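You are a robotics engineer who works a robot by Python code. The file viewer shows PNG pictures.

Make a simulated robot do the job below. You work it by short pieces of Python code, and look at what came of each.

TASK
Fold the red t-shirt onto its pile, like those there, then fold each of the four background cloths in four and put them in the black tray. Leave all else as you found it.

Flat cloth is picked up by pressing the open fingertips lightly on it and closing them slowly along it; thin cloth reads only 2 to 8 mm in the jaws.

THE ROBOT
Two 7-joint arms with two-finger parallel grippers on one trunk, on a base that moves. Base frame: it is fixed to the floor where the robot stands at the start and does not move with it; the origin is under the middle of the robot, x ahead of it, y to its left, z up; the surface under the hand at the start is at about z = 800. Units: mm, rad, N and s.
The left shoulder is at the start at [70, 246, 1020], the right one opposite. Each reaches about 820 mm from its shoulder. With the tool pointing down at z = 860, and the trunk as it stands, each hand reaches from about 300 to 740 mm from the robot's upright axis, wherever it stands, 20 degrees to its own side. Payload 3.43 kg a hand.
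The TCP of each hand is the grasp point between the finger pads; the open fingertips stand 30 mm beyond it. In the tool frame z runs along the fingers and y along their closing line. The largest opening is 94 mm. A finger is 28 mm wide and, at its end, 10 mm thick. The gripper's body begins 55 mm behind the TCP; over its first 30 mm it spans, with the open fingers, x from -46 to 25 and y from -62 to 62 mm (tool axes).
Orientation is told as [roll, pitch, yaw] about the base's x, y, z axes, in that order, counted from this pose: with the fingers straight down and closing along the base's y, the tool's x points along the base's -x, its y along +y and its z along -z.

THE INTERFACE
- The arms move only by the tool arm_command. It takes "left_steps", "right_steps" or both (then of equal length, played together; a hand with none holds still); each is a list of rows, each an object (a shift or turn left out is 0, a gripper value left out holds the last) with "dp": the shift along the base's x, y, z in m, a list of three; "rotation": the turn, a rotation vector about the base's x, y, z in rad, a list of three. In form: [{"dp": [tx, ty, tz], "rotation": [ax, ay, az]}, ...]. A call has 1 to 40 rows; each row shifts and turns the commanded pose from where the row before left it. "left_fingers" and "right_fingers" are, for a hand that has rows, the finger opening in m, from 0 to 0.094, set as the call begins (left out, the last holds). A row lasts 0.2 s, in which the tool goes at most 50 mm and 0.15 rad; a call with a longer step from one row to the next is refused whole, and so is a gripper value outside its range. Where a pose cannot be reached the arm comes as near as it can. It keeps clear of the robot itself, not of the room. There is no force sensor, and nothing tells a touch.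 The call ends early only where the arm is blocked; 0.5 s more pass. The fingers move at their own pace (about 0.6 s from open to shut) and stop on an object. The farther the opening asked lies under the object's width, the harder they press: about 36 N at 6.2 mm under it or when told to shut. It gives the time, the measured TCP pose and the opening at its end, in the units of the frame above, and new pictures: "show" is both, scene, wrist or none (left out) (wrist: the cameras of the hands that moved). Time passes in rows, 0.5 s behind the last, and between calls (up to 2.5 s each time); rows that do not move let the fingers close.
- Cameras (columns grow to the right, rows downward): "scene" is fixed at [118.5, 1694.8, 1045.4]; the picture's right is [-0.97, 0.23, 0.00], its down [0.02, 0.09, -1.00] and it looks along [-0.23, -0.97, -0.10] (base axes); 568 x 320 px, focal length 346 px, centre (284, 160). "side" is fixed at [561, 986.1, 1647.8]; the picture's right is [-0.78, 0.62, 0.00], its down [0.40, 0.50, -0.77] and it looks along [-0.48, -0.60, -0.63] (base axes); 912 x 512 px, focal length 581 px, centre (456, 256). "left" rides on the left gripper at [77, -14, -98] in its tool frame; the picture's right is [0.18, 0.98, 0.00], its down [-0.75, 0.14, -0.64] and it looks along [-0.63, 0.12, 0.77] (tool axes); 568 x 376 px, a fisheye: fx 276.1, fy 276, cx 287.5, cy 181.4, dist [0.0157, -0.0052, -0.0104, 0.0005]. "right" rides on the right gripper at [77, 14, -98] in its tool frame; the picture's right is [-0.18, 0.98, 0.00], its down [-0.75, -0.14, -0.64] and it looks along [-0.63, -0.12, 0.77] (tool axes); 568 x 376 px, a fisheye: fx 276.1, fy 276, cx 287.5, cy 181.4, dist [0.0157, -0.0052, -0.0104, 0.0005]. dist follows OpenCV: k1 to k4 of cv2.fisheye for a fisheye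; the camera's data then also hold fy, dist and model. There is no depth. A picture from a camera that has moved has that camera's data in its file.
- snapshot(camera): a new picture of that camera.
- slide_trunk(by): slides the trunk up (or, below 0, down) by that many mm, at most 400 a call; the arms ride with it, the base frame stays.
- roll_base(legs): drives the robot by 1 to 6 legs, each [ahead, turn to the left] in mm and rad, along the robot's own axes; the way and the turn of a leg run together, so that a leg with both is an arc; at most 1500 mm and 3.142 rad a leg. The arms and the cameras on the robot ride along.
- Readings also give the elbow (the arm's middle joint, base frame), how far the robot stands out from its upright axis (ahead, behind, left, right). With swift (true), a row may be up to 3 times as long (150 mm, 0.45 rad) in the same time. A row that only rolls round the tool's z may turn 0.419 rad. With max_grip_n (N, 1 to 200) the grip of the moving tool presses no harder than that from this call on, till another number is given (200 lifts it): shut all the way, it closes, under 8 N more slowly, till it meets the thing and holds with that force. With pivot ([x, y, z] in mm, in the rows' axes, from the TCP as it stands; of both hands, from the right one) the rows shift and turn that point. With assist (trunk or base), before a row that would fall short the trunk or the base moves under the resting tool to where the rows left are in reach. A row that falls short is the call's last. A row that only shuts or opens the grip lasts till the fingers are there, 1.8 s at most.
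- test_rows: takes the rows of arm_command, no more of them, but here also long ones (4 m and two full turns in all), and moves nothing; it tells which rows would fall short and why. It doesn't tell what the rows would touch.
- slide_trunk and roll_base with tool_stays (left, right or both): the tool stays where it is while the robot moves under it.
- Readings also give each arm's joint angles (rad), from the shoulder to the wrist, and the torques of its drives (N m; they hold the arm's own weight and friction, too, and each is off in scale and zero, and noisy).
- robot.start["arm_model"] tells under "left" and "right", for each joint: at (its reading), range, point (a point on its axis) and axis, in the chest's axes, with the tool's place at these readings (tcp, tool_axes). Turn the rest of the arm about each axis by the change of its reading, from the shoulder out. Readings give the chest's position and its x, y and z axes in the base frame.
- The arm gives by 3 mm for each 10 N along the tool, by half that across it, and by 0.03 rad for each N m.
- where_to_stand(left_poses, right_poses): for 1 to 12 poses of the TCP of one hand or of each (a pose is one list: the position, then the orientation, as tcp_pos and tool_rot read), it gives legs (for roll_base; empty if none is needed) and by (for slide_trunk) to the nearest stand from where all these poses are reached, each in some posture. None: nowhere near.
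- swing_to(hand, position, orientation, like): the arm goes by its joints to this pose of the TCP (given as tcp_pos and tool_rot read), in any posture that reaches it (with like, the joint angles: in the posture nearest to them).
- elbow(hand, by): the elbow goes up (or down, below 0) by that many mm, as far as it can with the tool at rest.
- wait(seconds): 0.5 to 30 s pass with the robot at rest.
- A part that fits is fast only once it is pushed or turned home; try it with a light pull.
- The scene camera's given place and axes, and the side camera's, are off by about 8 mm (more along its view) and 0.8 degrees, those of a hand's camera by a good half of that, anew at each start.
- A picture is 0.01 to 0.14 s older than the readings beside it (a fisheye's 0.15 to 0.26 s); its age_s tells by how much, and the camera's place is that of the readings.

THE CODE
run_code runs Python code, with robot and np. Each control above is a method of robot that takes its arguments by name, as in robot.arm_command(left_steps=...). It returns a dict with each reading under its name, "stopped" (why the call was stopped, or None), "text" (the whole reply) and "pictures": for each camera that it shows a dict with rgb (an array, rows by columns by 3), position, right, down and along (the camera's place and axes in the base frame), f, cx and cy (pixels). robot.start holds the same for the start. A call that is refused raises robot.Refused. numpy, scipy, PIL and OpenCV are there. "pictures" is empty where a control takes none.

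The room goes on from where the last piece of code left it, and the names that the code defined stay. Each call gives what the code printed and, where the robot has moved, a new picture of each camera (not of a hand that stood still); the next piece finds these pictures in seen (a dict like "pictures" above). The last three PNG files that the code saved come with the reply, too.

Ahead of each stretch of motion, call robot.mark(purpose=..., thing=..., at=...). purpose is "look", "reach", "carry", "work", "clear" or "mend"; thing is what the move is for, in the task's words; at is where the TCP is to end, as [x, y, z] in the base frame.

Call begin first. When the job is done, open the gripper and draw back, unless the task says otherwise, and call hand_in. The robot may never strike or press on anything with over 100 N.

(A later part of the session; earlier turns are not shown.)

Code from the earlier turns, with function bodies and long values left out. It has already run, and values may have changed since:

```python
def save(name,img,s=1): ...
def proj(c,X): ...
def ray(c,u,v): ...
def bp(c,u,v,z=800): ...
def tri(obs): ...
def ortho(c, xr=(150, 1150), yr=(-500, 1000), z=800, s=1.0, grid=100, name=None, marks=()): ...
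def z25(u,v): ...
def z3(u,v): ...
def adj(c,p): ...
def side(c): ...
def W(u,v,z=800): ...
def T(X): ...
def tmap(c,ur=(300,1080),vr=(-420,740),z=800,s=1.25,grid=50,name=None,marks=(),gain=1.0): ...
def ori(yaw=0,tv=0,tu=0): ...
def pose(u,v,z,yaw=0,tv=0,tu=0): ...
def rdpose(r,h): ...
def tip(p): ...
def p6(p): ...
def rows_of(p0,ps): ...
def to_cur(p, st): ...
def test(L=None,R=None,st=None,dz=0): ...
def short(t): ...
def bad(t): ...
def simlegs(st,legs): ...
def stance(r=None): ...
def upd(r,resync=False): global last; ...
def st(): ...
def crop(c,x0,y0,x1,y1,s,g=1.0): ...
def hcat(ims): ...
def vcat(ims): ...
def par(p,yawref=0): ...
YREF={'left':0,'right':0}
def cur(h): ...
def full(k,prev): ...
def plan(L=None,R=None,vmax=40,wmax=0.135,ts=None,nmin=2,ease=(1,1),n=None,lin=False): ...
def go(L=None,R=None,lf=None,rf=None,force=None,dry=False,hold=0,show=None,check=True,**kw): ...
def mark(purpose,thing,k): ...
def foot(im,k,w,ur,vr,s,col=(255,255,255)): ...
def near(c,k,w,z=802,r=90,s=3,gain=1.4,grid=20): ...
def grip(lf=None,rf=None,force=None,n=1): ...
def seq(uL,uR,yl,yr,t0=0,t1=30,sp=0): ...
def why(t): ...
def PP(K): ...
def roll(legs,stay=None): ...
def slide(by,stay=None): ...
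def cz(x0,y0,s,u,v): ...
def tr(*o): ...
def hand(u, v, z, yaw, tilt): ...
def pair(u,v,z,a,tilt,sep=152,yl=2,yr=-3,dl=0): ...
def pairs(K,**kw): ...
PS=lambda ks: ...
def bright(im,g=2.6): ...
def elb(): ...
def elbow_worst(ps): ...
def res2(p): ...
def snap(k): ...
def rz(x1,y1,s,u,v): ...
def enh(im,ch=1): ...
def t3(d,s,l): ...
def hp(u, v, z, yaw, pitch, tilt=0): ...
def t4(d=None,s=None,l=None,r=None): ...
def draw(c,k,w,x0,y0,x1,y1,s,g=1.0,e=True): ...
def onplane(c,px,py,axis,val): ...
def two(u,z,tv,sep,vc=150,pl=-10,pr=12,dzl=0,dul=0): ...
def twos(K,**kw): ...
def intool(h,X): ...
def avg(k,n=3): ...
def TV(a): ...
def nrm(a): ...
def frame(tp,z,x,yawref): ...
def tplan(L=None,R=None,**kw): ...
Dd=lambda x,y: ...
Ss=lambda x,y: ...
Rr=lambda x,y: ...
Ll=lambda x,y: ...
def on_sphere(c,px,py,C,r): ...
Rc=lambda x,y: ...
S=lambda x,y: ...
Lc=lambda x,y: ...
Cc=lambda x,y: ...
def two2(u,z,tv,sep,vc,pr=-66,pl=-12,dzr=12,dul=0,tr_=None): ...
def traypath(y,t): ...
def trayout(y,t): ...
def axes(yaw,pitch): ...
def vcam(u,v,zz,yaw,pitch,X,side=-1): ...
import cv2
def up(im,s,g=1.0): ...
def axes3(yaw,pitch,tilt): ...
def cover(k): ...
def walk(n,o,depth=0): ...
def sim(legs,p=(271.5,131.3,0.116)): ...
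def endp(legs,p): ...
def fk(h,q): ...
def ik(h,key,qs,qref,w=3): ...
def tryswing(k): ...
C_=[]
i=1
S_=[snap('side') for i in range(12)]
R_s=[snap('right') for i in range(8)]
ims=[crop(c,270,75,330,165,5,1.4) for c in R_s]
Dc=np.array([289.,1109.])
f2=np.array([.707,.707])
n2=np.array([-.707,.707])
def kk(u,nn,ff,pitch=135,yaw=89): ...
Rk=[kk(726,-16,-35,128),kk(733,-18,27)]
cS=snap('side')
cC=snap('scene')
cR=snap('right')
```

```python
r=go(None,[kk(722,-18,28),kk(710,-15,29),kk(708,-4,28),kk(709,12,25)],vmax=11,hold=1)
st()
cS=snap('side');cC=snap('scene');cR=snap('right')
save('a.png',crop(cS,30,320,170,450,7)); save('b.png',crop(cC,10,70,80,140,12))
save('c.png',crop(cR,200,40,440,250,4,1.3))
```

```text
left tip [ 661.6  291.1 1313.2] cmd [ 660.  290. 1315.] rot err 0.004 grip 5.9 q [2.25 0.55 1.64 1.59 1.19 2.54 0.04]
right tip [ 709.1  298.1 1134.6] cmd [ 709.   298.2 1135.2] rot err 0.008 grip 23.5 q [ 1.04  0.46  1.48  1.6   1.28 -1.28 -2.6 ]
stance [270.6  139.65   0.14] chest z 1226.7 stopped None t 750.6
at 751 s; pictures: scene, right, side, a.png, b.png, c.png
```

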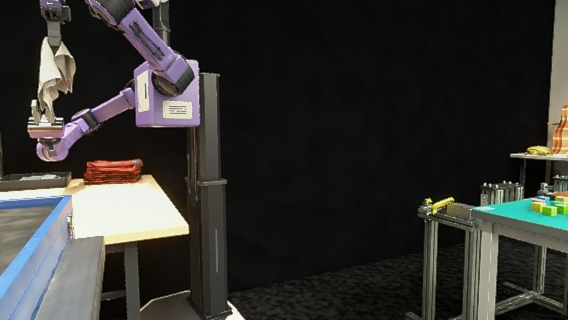

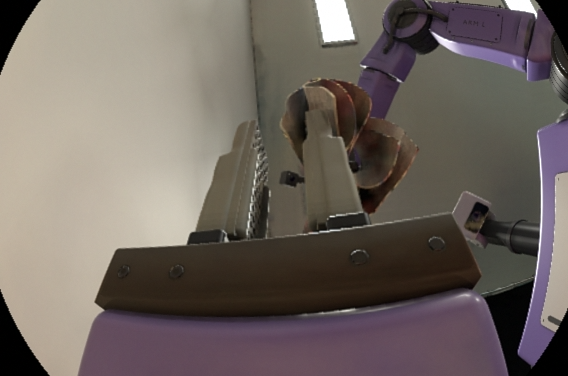

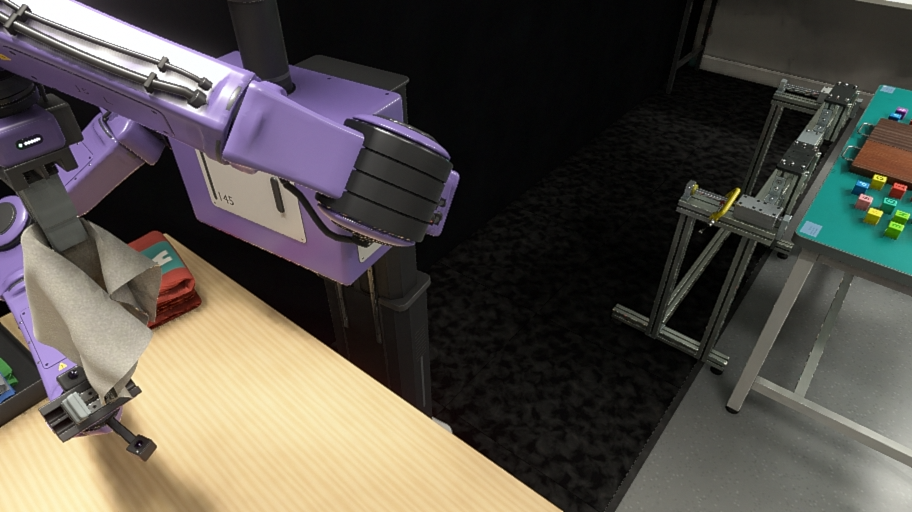

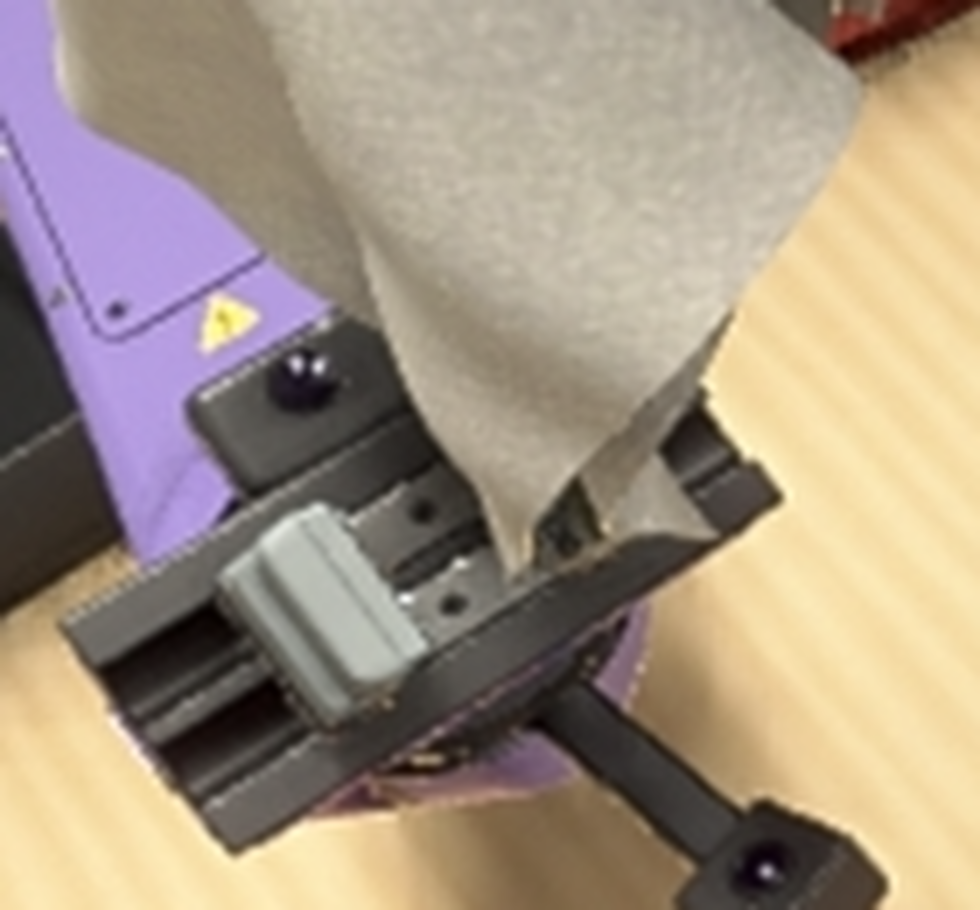

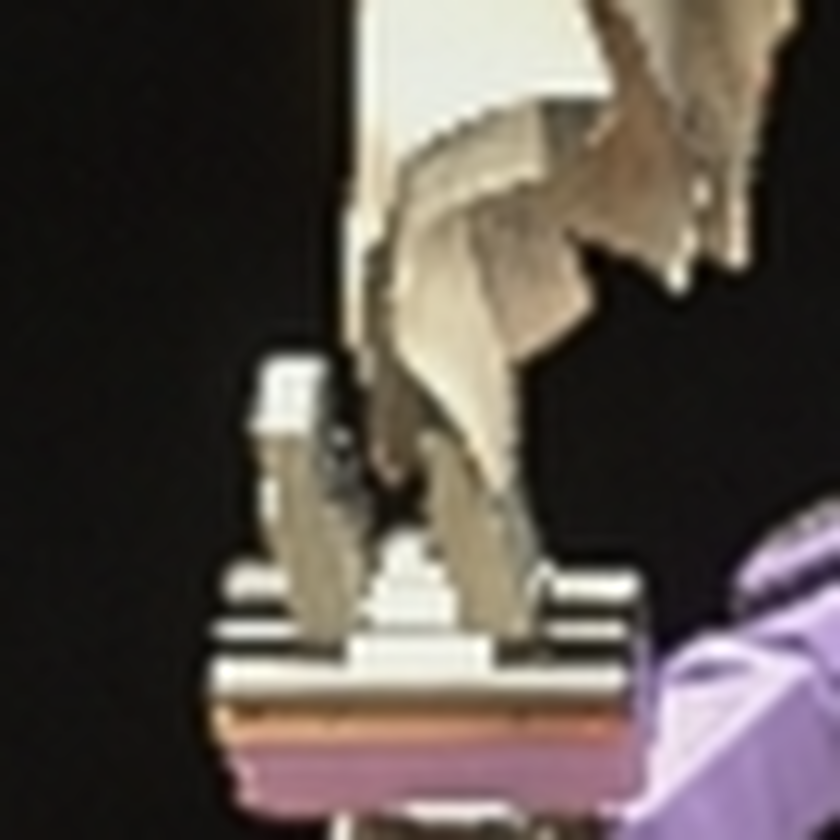

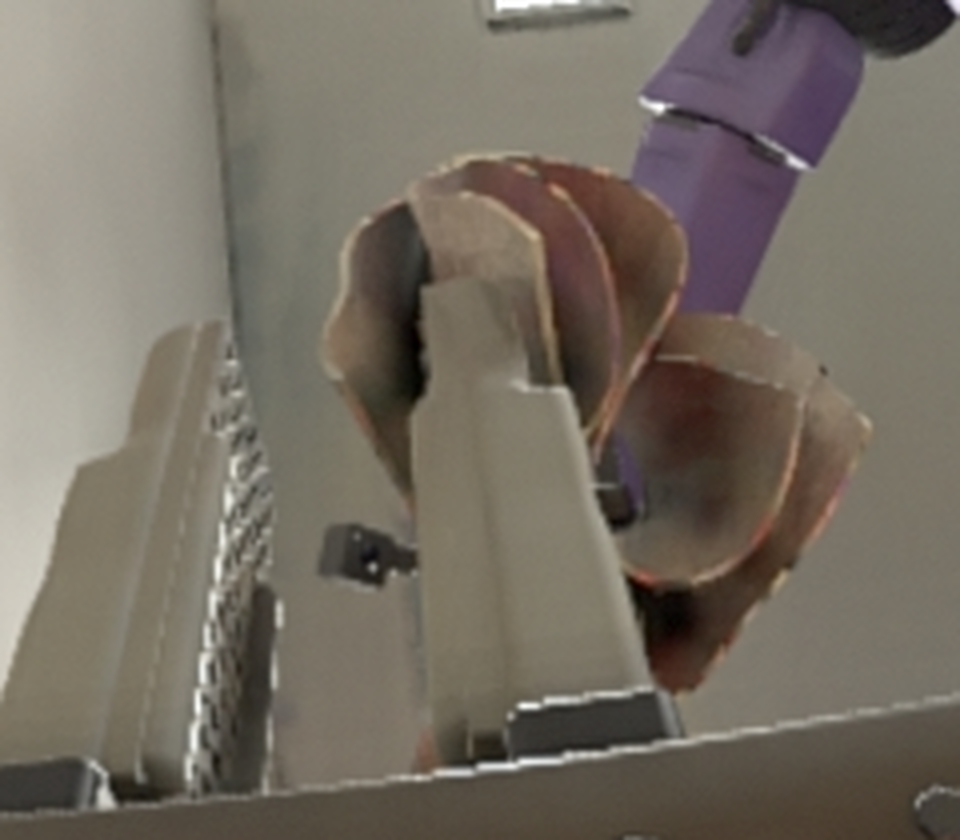

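```python
X,res_=tr((cS,(103.6,403.1)),(cC,(42.3,110.4)),(cR,(282,132.5)))
print(X,res_,intool('right',X))
X,res_=tr((cS,(103.6,403.1)),(cR,(282,132.5)))
print(X,res_,intool('right',X))
```

```text
[ 704.8  293.  1107.7] [2.2 1.6 3.3] [15.4  4.5  7.3]
[ 706.   295.7 1112.3] [2.3 2.3] [14.1  3.3 12.5]
at 751 s; pictures: none, as the robot has not moved
```

```python
grip(None,0,40,n=4)
st()
cS=snap('side');cC=snap('scene');cR=snap('right')
save('a.png',crop(cS,30,320,170,450,7)); save('b.png',crop(cC,10,70,80,140,12))
save('c.png',crop(cR,200,40,440,250,4,1.3))
```

```text
left tip [ 661.5  290.9 1313.2] cmd [ 660.  290. 1315.] rot err 0.004 grip 5.9 q [2.25 0.55 1.64 1.59 1.19 2.54 0.04]
right tip [ 709.4  298.2 1134.1] cmd [ 709.   298.2 1135.2] rot err 0.006 grip 2.1 q [ 1.04  0.45  1.48  1.6   1.28 -1.28 -2.59]
stance [270.6  139.65   0.14] chest z 1226.7 stopped None t 754.7
at 755 s; pictures: scene, right, side, a.png, b.png, c.png
```

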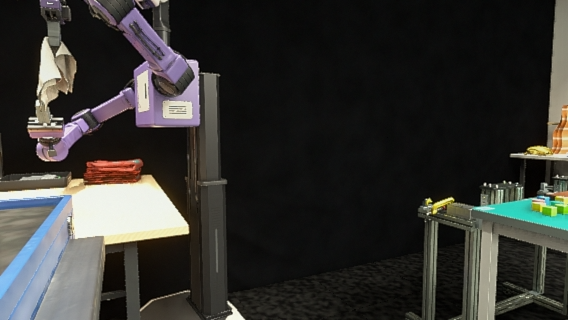

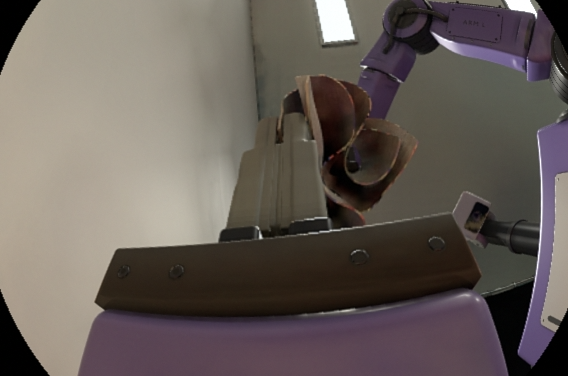

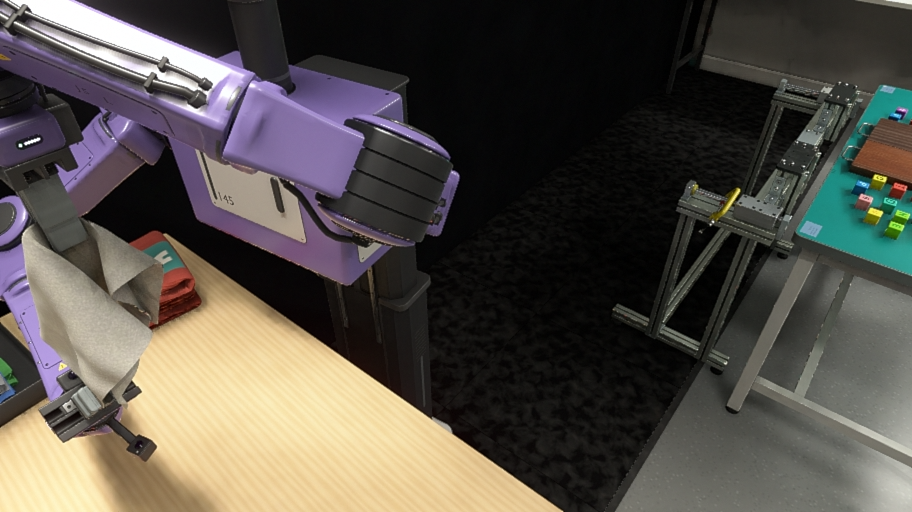

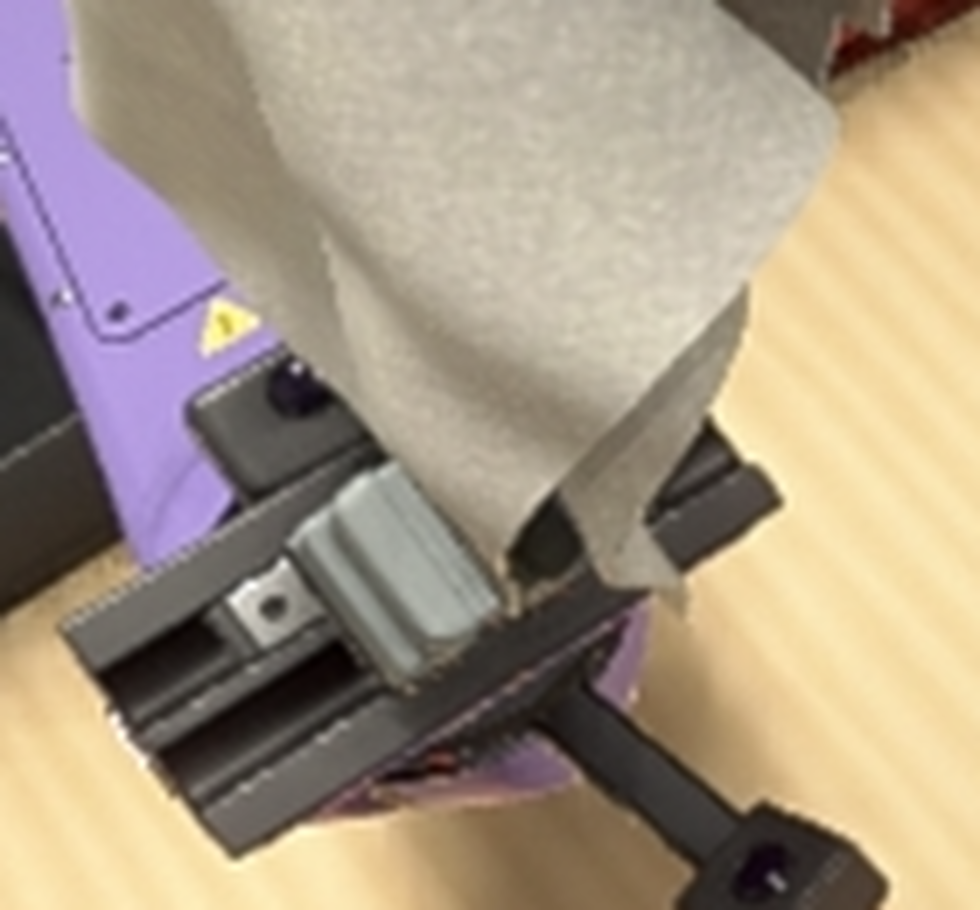

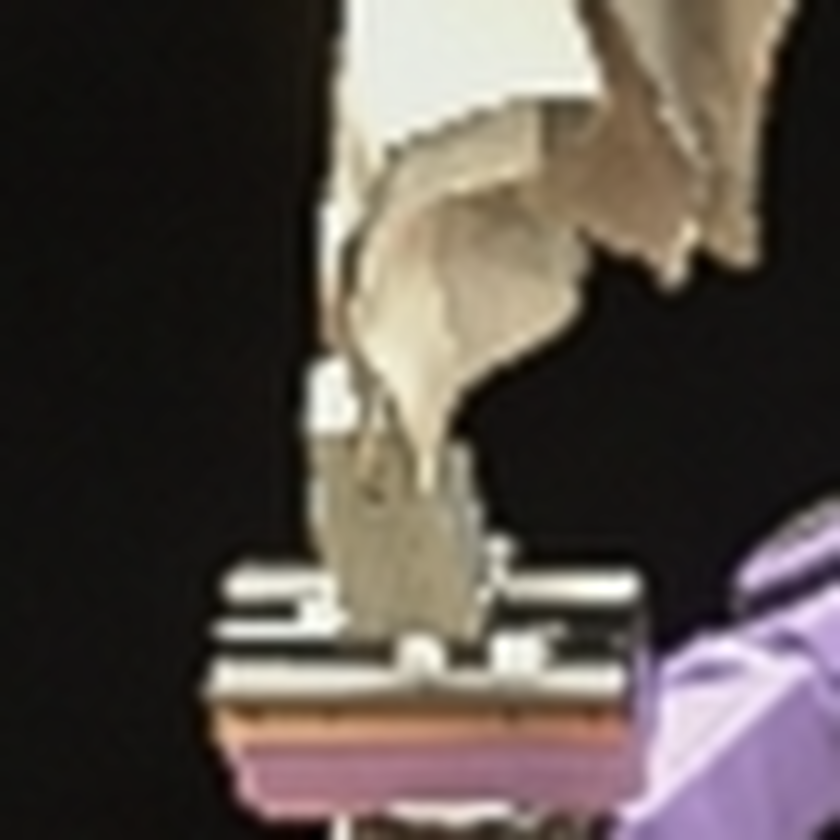

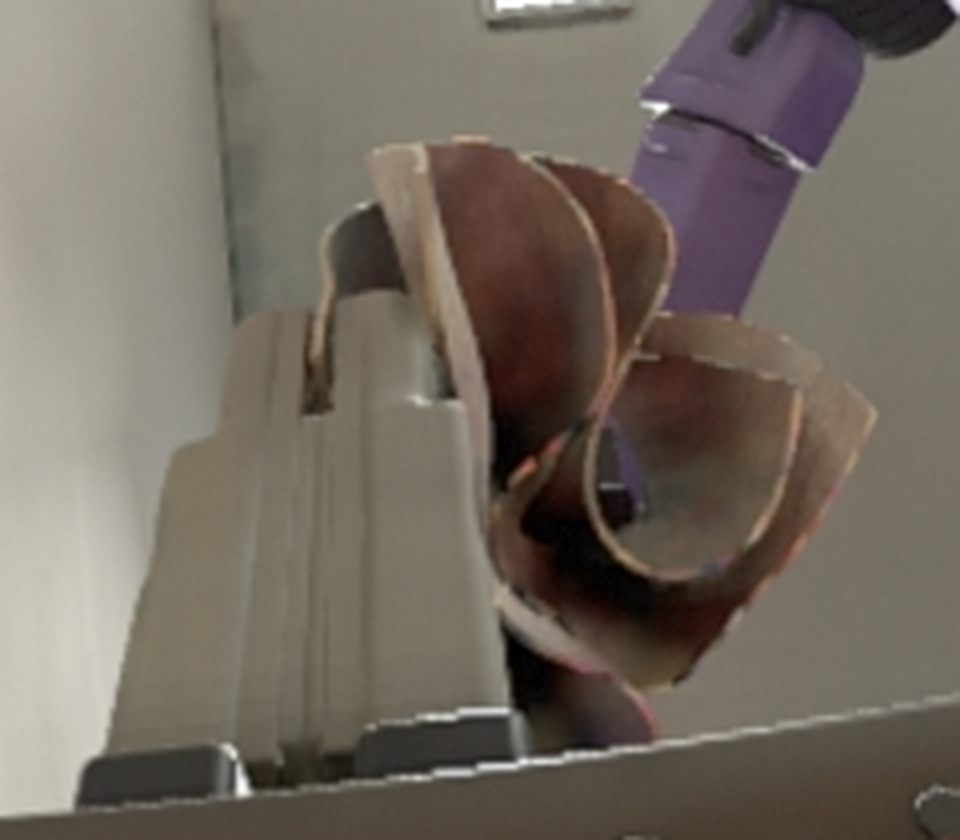

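```python
Rk=[hp(700,270,1160,89,85),hp(685,195,1205,90,25)]
Lk=[hp(660,345,1295,176,0),hp(658,368,1220,168,0)]
pl=plan(Lk,Rk,vmax=35)
print([round(float(np.linalg.norm(tip(a)-tip(b)))) for a,b in zip(pl['left'][0],pl['right'][0])])
t=tplan(Lk,Rk); print(t)
if 'every row' in t[0] and t[1]>-366:
    mark('work','white background cloth: hang it by a corner',Rk[-1])
    r=go(Lk,Rk,vmax=35)
    st(); elb()
```

```text
[185, 182, 177, 173, 168, 164, 161, 157, 155, 153, 152, 154, 159, 165, 172, 176]
('every row is in reach', -274)
left tip [ 659.8  369.4 1218.5] cmd [ 658.  368. 1220.] rot err 0.005 grip 5.9 q [ 2.1   0.86  1.59  1.9   1.18  2.35 -0.12]
right tip [ 684.   195.3 1205.7] cmd [ 685.  195. 1205.] rot err 0.006 grip 2.1 q [ 2.96  0.18  0.57  1.92  0.41 -1.05 -0.7 ]
stance [270.6  139.65   0.14] chest z 1226.8 stopped None t 761.6
elbows [ 456.  614. 1331.] [ 455. -123. 1503.]
at 762 s; pictures: scene, right, left, side
```

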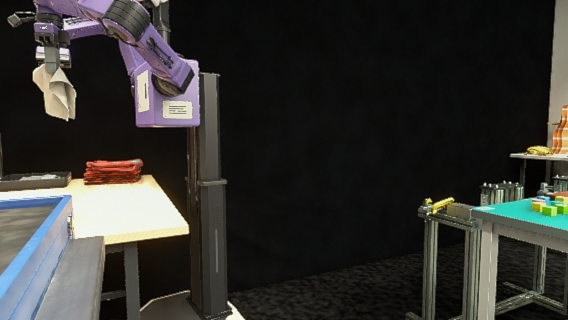

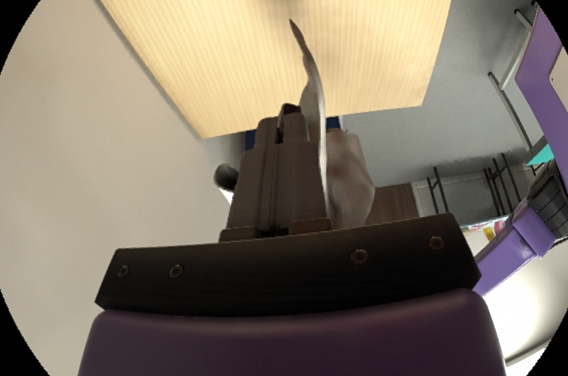

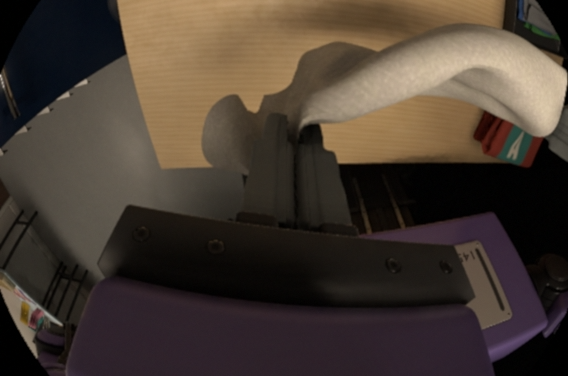

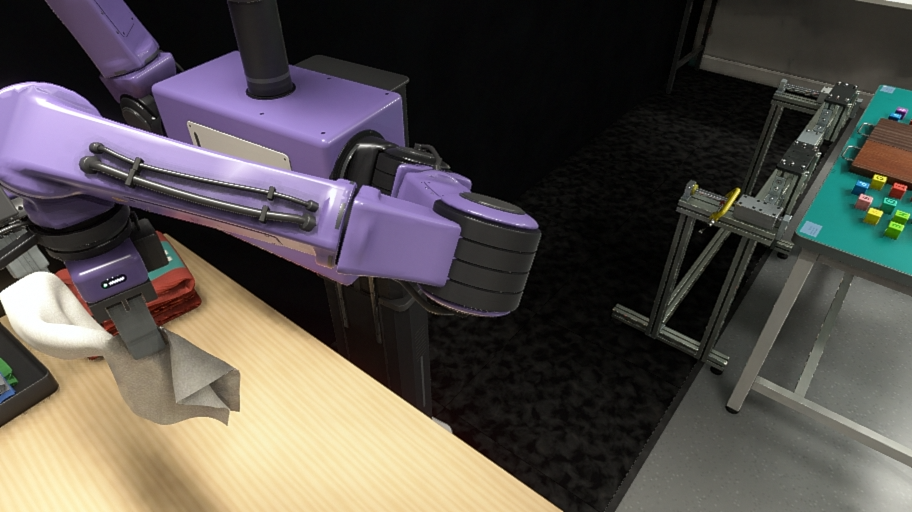

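```python
Rk=[hp(678,182,1218,48,5),hp(668,170,1222,0,-18)]
Lk=[hp(650,395,1140,138,-28),hp(636,325,1000,108,-73)]
t=tplan(Lk,Rk); print(t)
if 'every row' in t[0] and t[1]>-366:
    mark('reach','second corner of the white background cloth',Lk[-1])
    grip(36,None,None,n=3)
    r=go(Lk,Rk,vmax=35,hold=5)
    st(); elb()
    cS=snap('side');cC=snap('scene');cR=snap('right');cL=snap('left')
    save('a.png',crop(cS,0,180,260,460,4)); save('b.png',crop(cC,10,50,130,200,7))
    save('c.png',cv2.resize(cL['rgb'],None,fx=2,fy=2,interpolation=cv2.INTER_CUBIC))
```

```text
('every row is in reach', -215)
left tip [ 637.1  325.5 1000.1] cmd [ 636.  325. 1000.] rot err 0.004 grip 35.7 q [ 1.37  1.49  1.24  2.19  2.7   0.69 -2.05]
right tip [ 666.2  169.4 1223.6] cmd [ 668.  170. 1222.] rot err 0.005 grip 2.1 q [ 2.72  0.07  0.71  1.53  0.5  -1.86  1.43]
stance [270.6  139.65   0.14] chest z 1228.7 stopped None t 770.1
elbows [ 314.  679. 1206.] [ 514.  -79. 1480.]
at 770 s; pictures: scene, right, left, side, a.png, b.png, c.png
```

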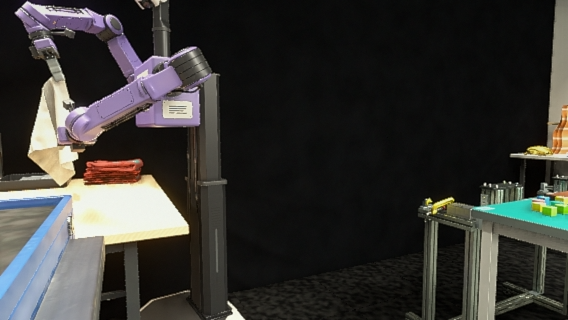

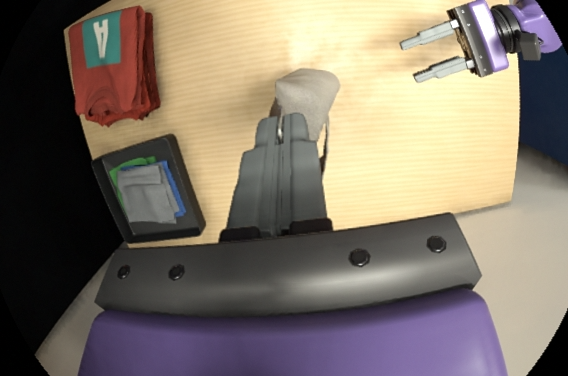

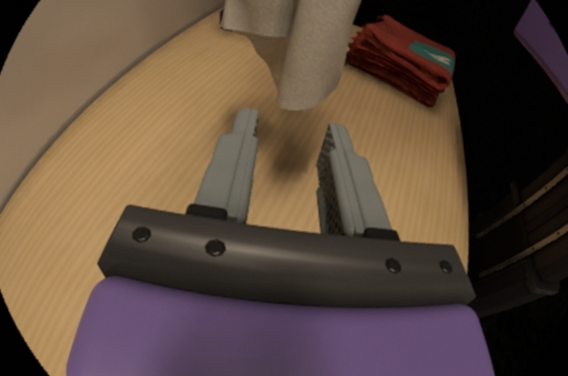

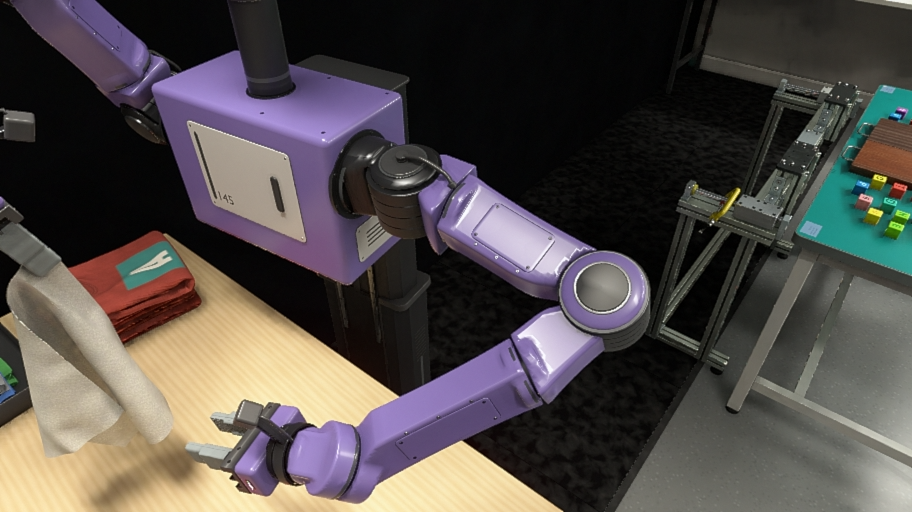

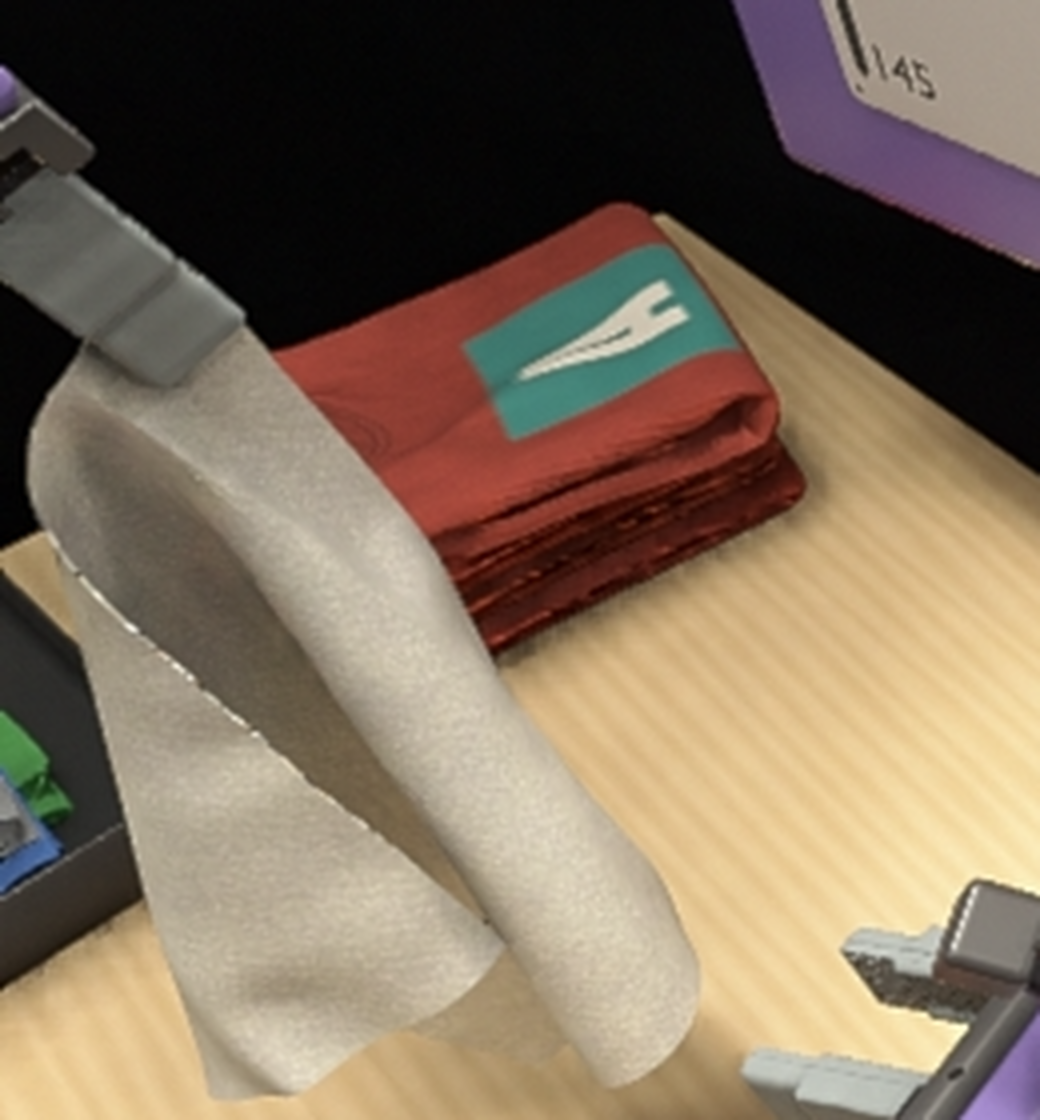

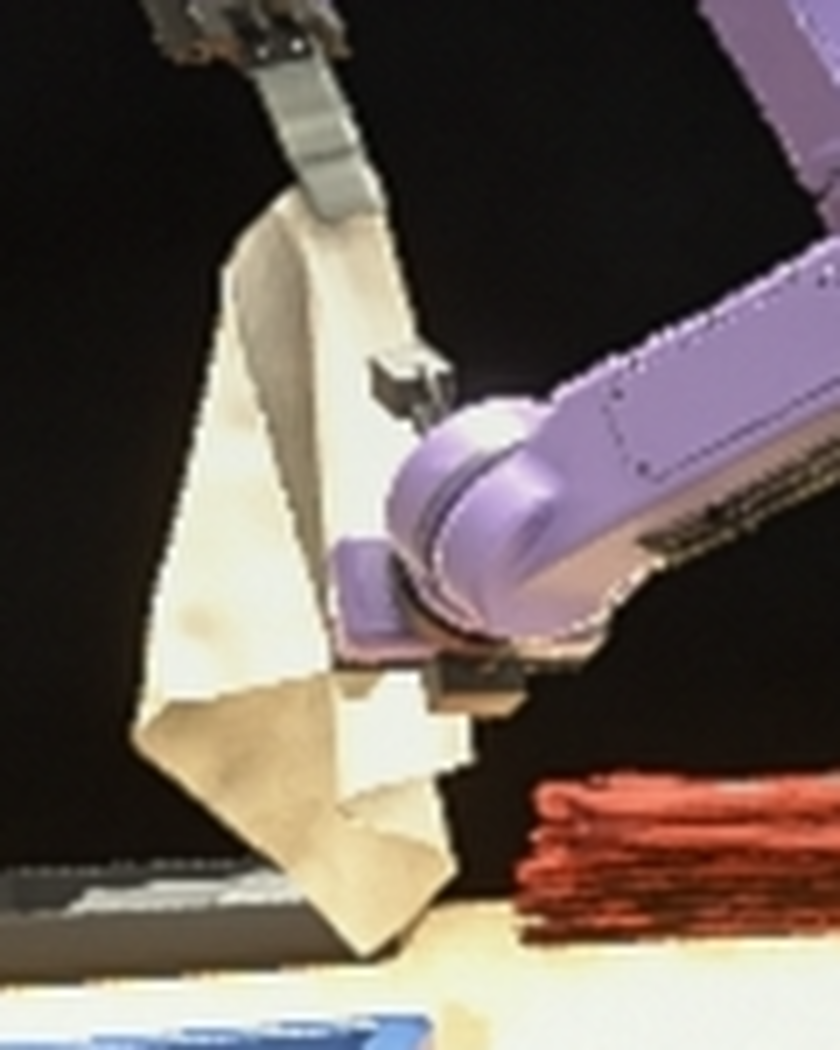

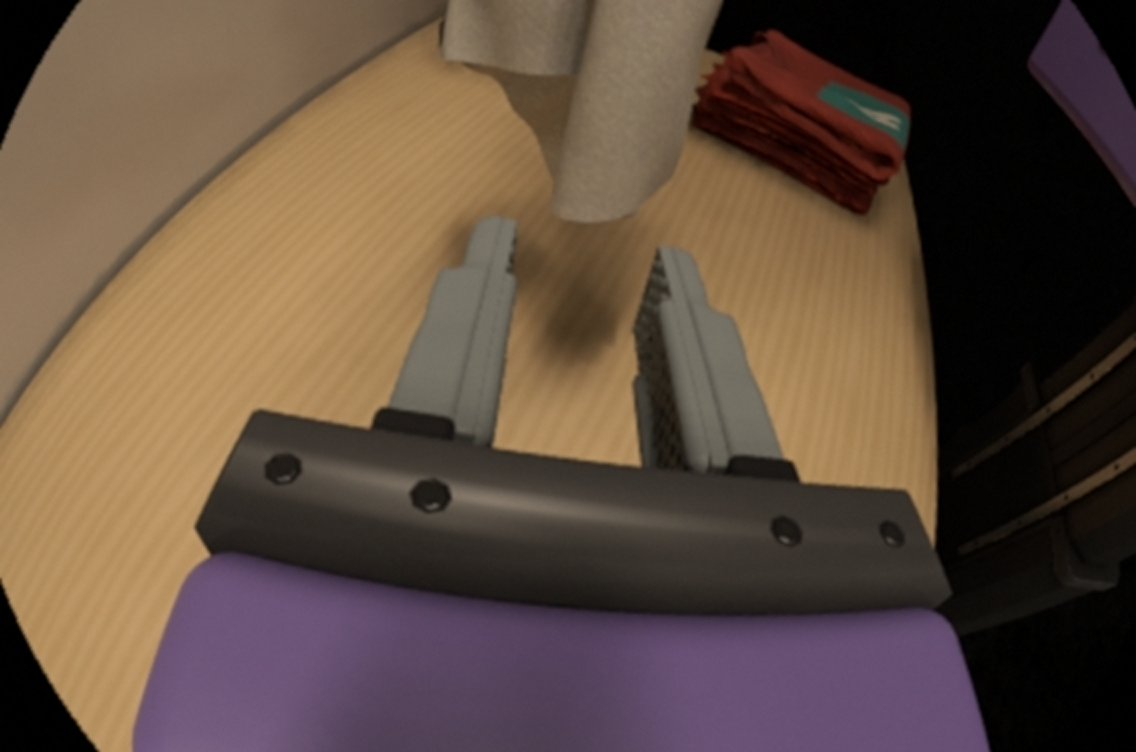

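```python
for i in range(4): snap('scene')
cS=avg('side',2);cC=avg('scene',2);cR=avg('right',2);cL=avg('left',2)
save('a.png',crop(cS,20,330,200,480,6,1.1)); save('b.png',crop(cC,20,120,100,195,12))
save('c.png',hcat([crop(cL,200,0,380,140,4,1.6),crop(cR,240,50,380,190,4,1.2)]))
```

```text
at 774 s; pictures: a.png, b.png, c.png
```

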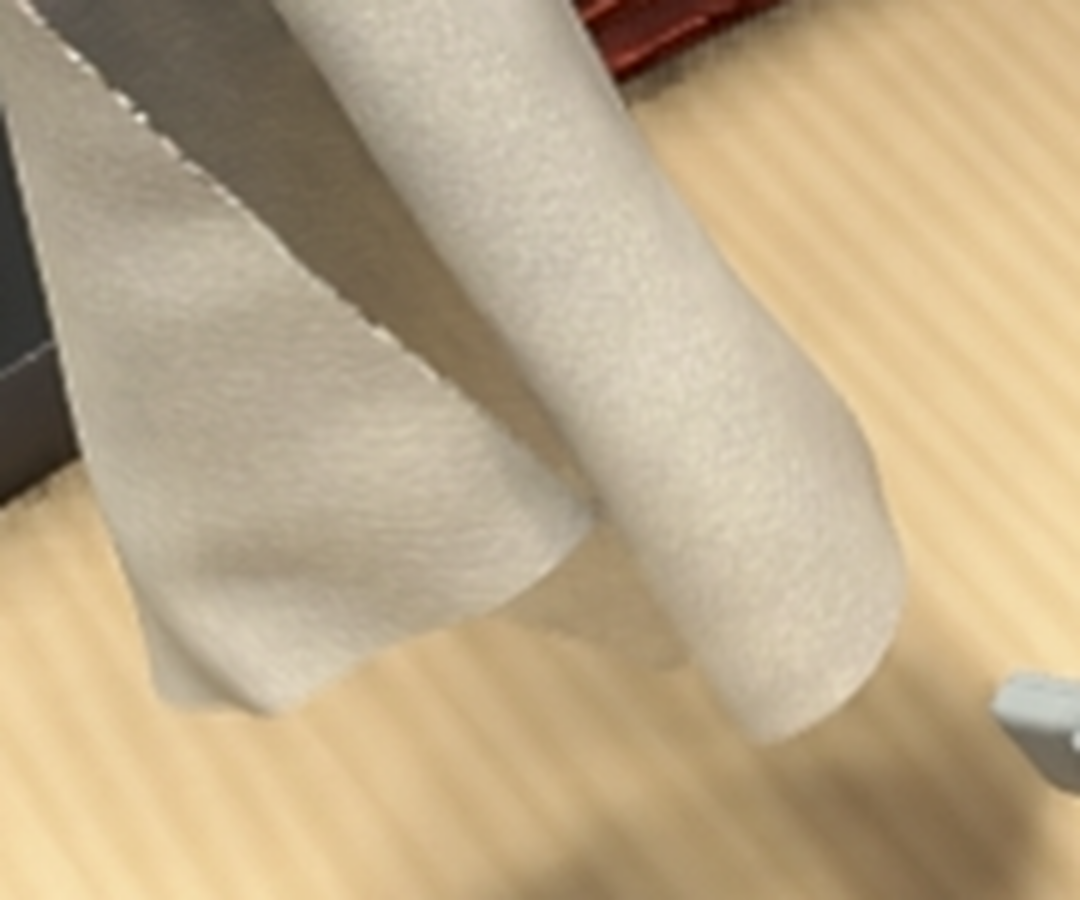

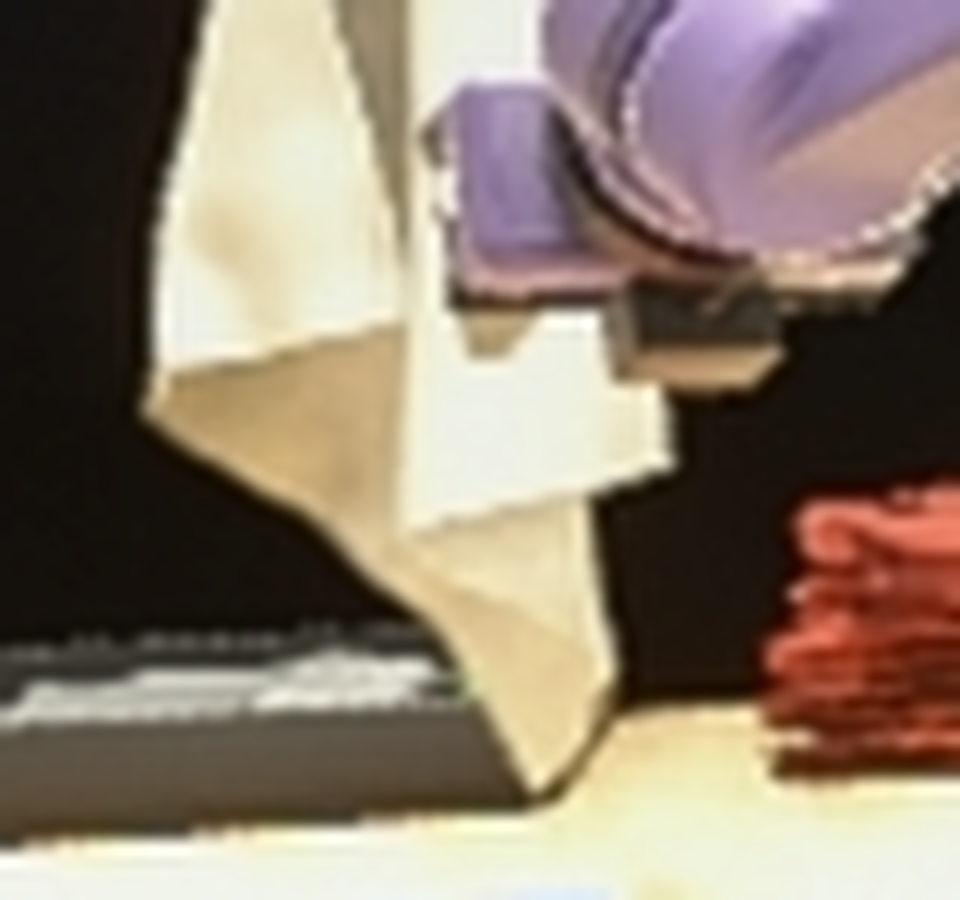

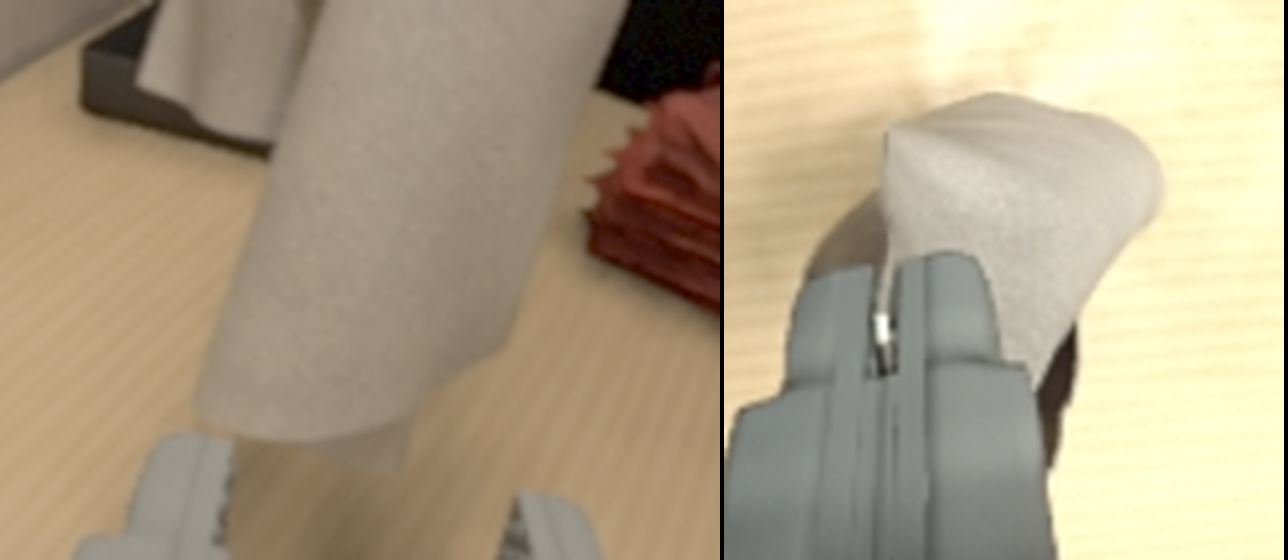

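```python
print('N',tr((cS,(119.5,415.8)),(cC,(53.8,147.1))))
print('Dd',tr((cC,(76.3,158.8)),(cL,(326,86)),(cR,(281,82.5))), tr((cC,(76.3,158.8)),(cR,(281,82.5))))
print('lobe',tr((cS,(148,453.7)),(cC,(54,164)),(cL,(252,105))))
print('bottom',tr((cC,(65,186)),(cL,(300,118))))
print('nlobe',tr((cS,(47,447)),(cC,(32,154))),tr((cS,(64,449)),(cC,(33.5,151))))
S_=[];R_s=[]
for i in range(4): S_.append(snap('side')); R_s.append(snap('right'))
save('a.png',hcat([crop(c,0,250,200,480,2) for c in S_])); save('b.png',hcat([crop(c,240,50,380,190,2.5) for c in R_s]))
```

```text
N (array([689.1, 204.2, 987.5]), array([2.5, 2.5]))
Dd (array([637.4, 152.2, 932.3]), array([ 9.3, 10.1,  6. ])) (array([636.7, 147.7, 939.8]), array([4.1, 4.1]))
lobe (array([689.2, 241.4, 933. ]), array([2.9, 1.4, 3. ]))
bottom (array([667.3, 136.1, 840.3]), array([7., 7.]))
nlobe (array([766.1, 149.5, 961.9]), array([1.4, 1.4])) (array([754.3, 182.4, 974.1]), array([0.6, 0.6]))
at 777 s; pictures: a.png, b.png
```

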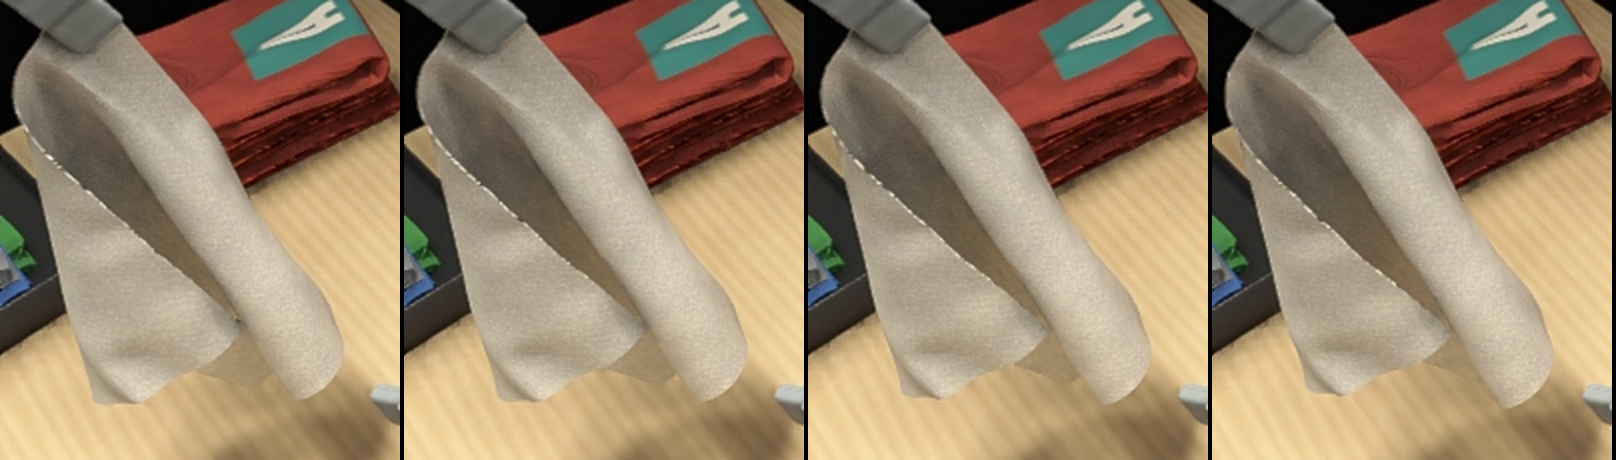

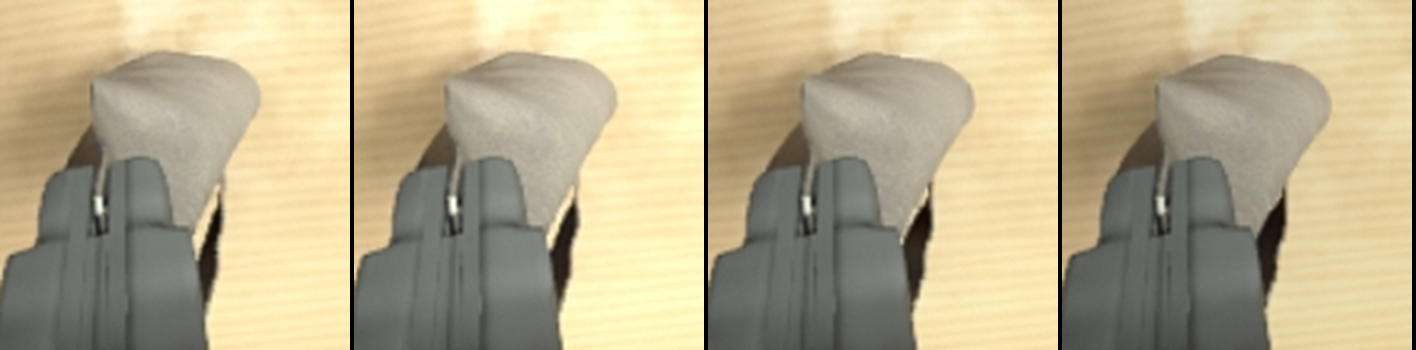

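```python
for px in [(281,82.5),(292,77),(308,73),(330,78),(344,85),(349,96)]:
    print(px,onplane(cR,px[0],px[1],2,936))
print(cur('right'),YREF)
def lay(off=0,vc=340):
    K=[(815,1108,0,250),(755,1072,3,262),(660,1035,10,264),(585,975,18,264),(520,930,27,264),(565,914,30,264)]
    P_=[two2(*k,vc) for k in K]+[two2(625,870,33,264,vc,pr=-62),two2(685,815,39,264,vc,pr=-55,dzr=16,dul=6,tr_=32)]
    Lk=[p[0] for p in P_]; Rk=[tuple(np.array(p[1])+[0,0,0,off,0,0]) for p in P_]
    return Lk,Rk
Lk,Rk=lay(360)
print([np.round(k) for k in Rk[:2]])
pre_=[hp(668,170,1222,60,-18),hp(668,170,1222,120,-18),hp(668,170,1222,180,-18)]
print('opt2 turn',tplan(None,pre_))
print('opt2 spread',tplan(None,pre_+[hp(745,200,1185,225,-44)]))
print('opt2 spread',tplan(None,pre_+[hp(745,200,1185,225,-44),Rk[0]]))
print('opt2 lay',tplan(None,pre_+[hp(745,200,1185,225,-44)]+Rk))
for (u,v) in [(668,170),(740,150),(780,80)]:
  for y in (-80,-95,-110):
    for p in (-18,0):
        print(u,v,y,p,tplan(None,[hp(u,v,1222,y,p)])[0][:60])
```

```text
(281, 82.5) [640.9 147.8 936. ]
(292, 77) [635.3 165.9 936. ]
(308, 73) [633.1 191.  936. ]
(330, 78) [645.7 223.1 936. ]
(344, 85) [659.3 243.  936. ]
(349, 96) [677.5 248.5 936. ]
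[ 668.  170. 1222.   -0.   18.   -0.] {'left': np.float64(95.42666063075441), 'right': np.float64(-3.774758283725532e-15)}
[array([ 815.,  215., 1120.,  270.,    0.,   66.]), array([ 755.,  209., 1084.,  273.,   -1.,   66.])]
opt2 turn ('every row is in reach', -164)
opt2 spread ('every row is in reach', -241)
opt2 spread ('right hand would fall short: row 38, 39, 40 (row 38: joint 3, 7 at its end (1 is at the shoulder); short by 10.0 mm and 0.07 rad; another posture of the arm reaches the last pose; with assist the robot looks for a place from which the rows are in reach)', -272)
opt2 lay ('right hand would fall short: row 29, 30, 31, 32, 33, 34, 35, 36, 37, 38, 39, 40 (row 29: joint 3, 7 at its end (1 is at the shoulder); short by 26.0 mm and 0.192 rad; another posture of the arm reaches the last pose; with assist the robot looks for a place from which the rows are in reach)', -325)
668 170 -80 -18 every row is in reach
668 170 -80 0 every row is in reach
668 170 -95 -18 every row is in reach
668 170 -95 0 every row is in reach
668 170 -110 -18 right hand would fall short: row 16 (row 16: joint 1, 7 at i
668 170 -110 0 right hand would fall short: row 16 (row 16: joint 1, 7 at i
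740 150 -80 -18 every row is in reach
740 150 -80 0 every row is in reach
740 150 -95 -18 every row is in reach
740 150 -95 0 every row is in reach
740 150 -110 -18 every row is in reach
740 150 -110 0 every row is in reach
780 80 -80 -18 every row is in reach
780 80 -80 0 every row is in reach
780 80 -95 -18 every row is in reach
780 80 -95 0 every row is in reach
780 80 -110 -18 every row is in reach
780 80 -110 0 every row is in reach
at 778 s; pictures: scene, side
```

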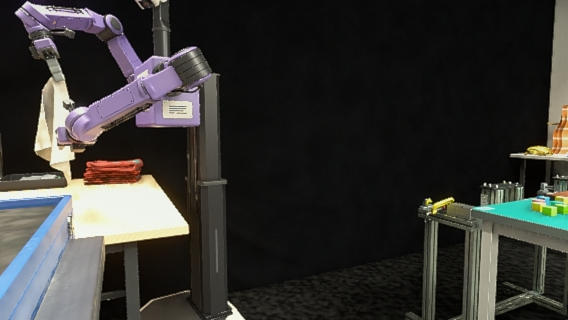

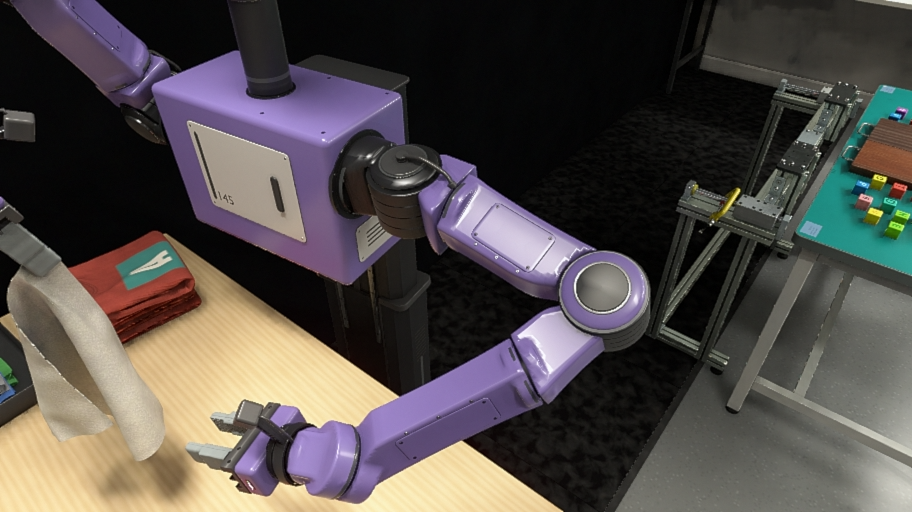

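```python
S_=[];C_=[]
for i in range(8): S_.append(snap('side')); C_.append(snap('scene')); snap('right')
ims=[crop(c,0,250,200,480,1.8) for c in S_]
save('a.png',vcat([hcat(ims[:4]),hcat(ims[4:])]))
ims=[crop(c,20,70,100,195,4) for c in C_]
save('b.png',vcat([hcat(ims[:4]),hcat(ims[4:])]))
```

```text
at 778 s; pictures: a.png, b.png
```

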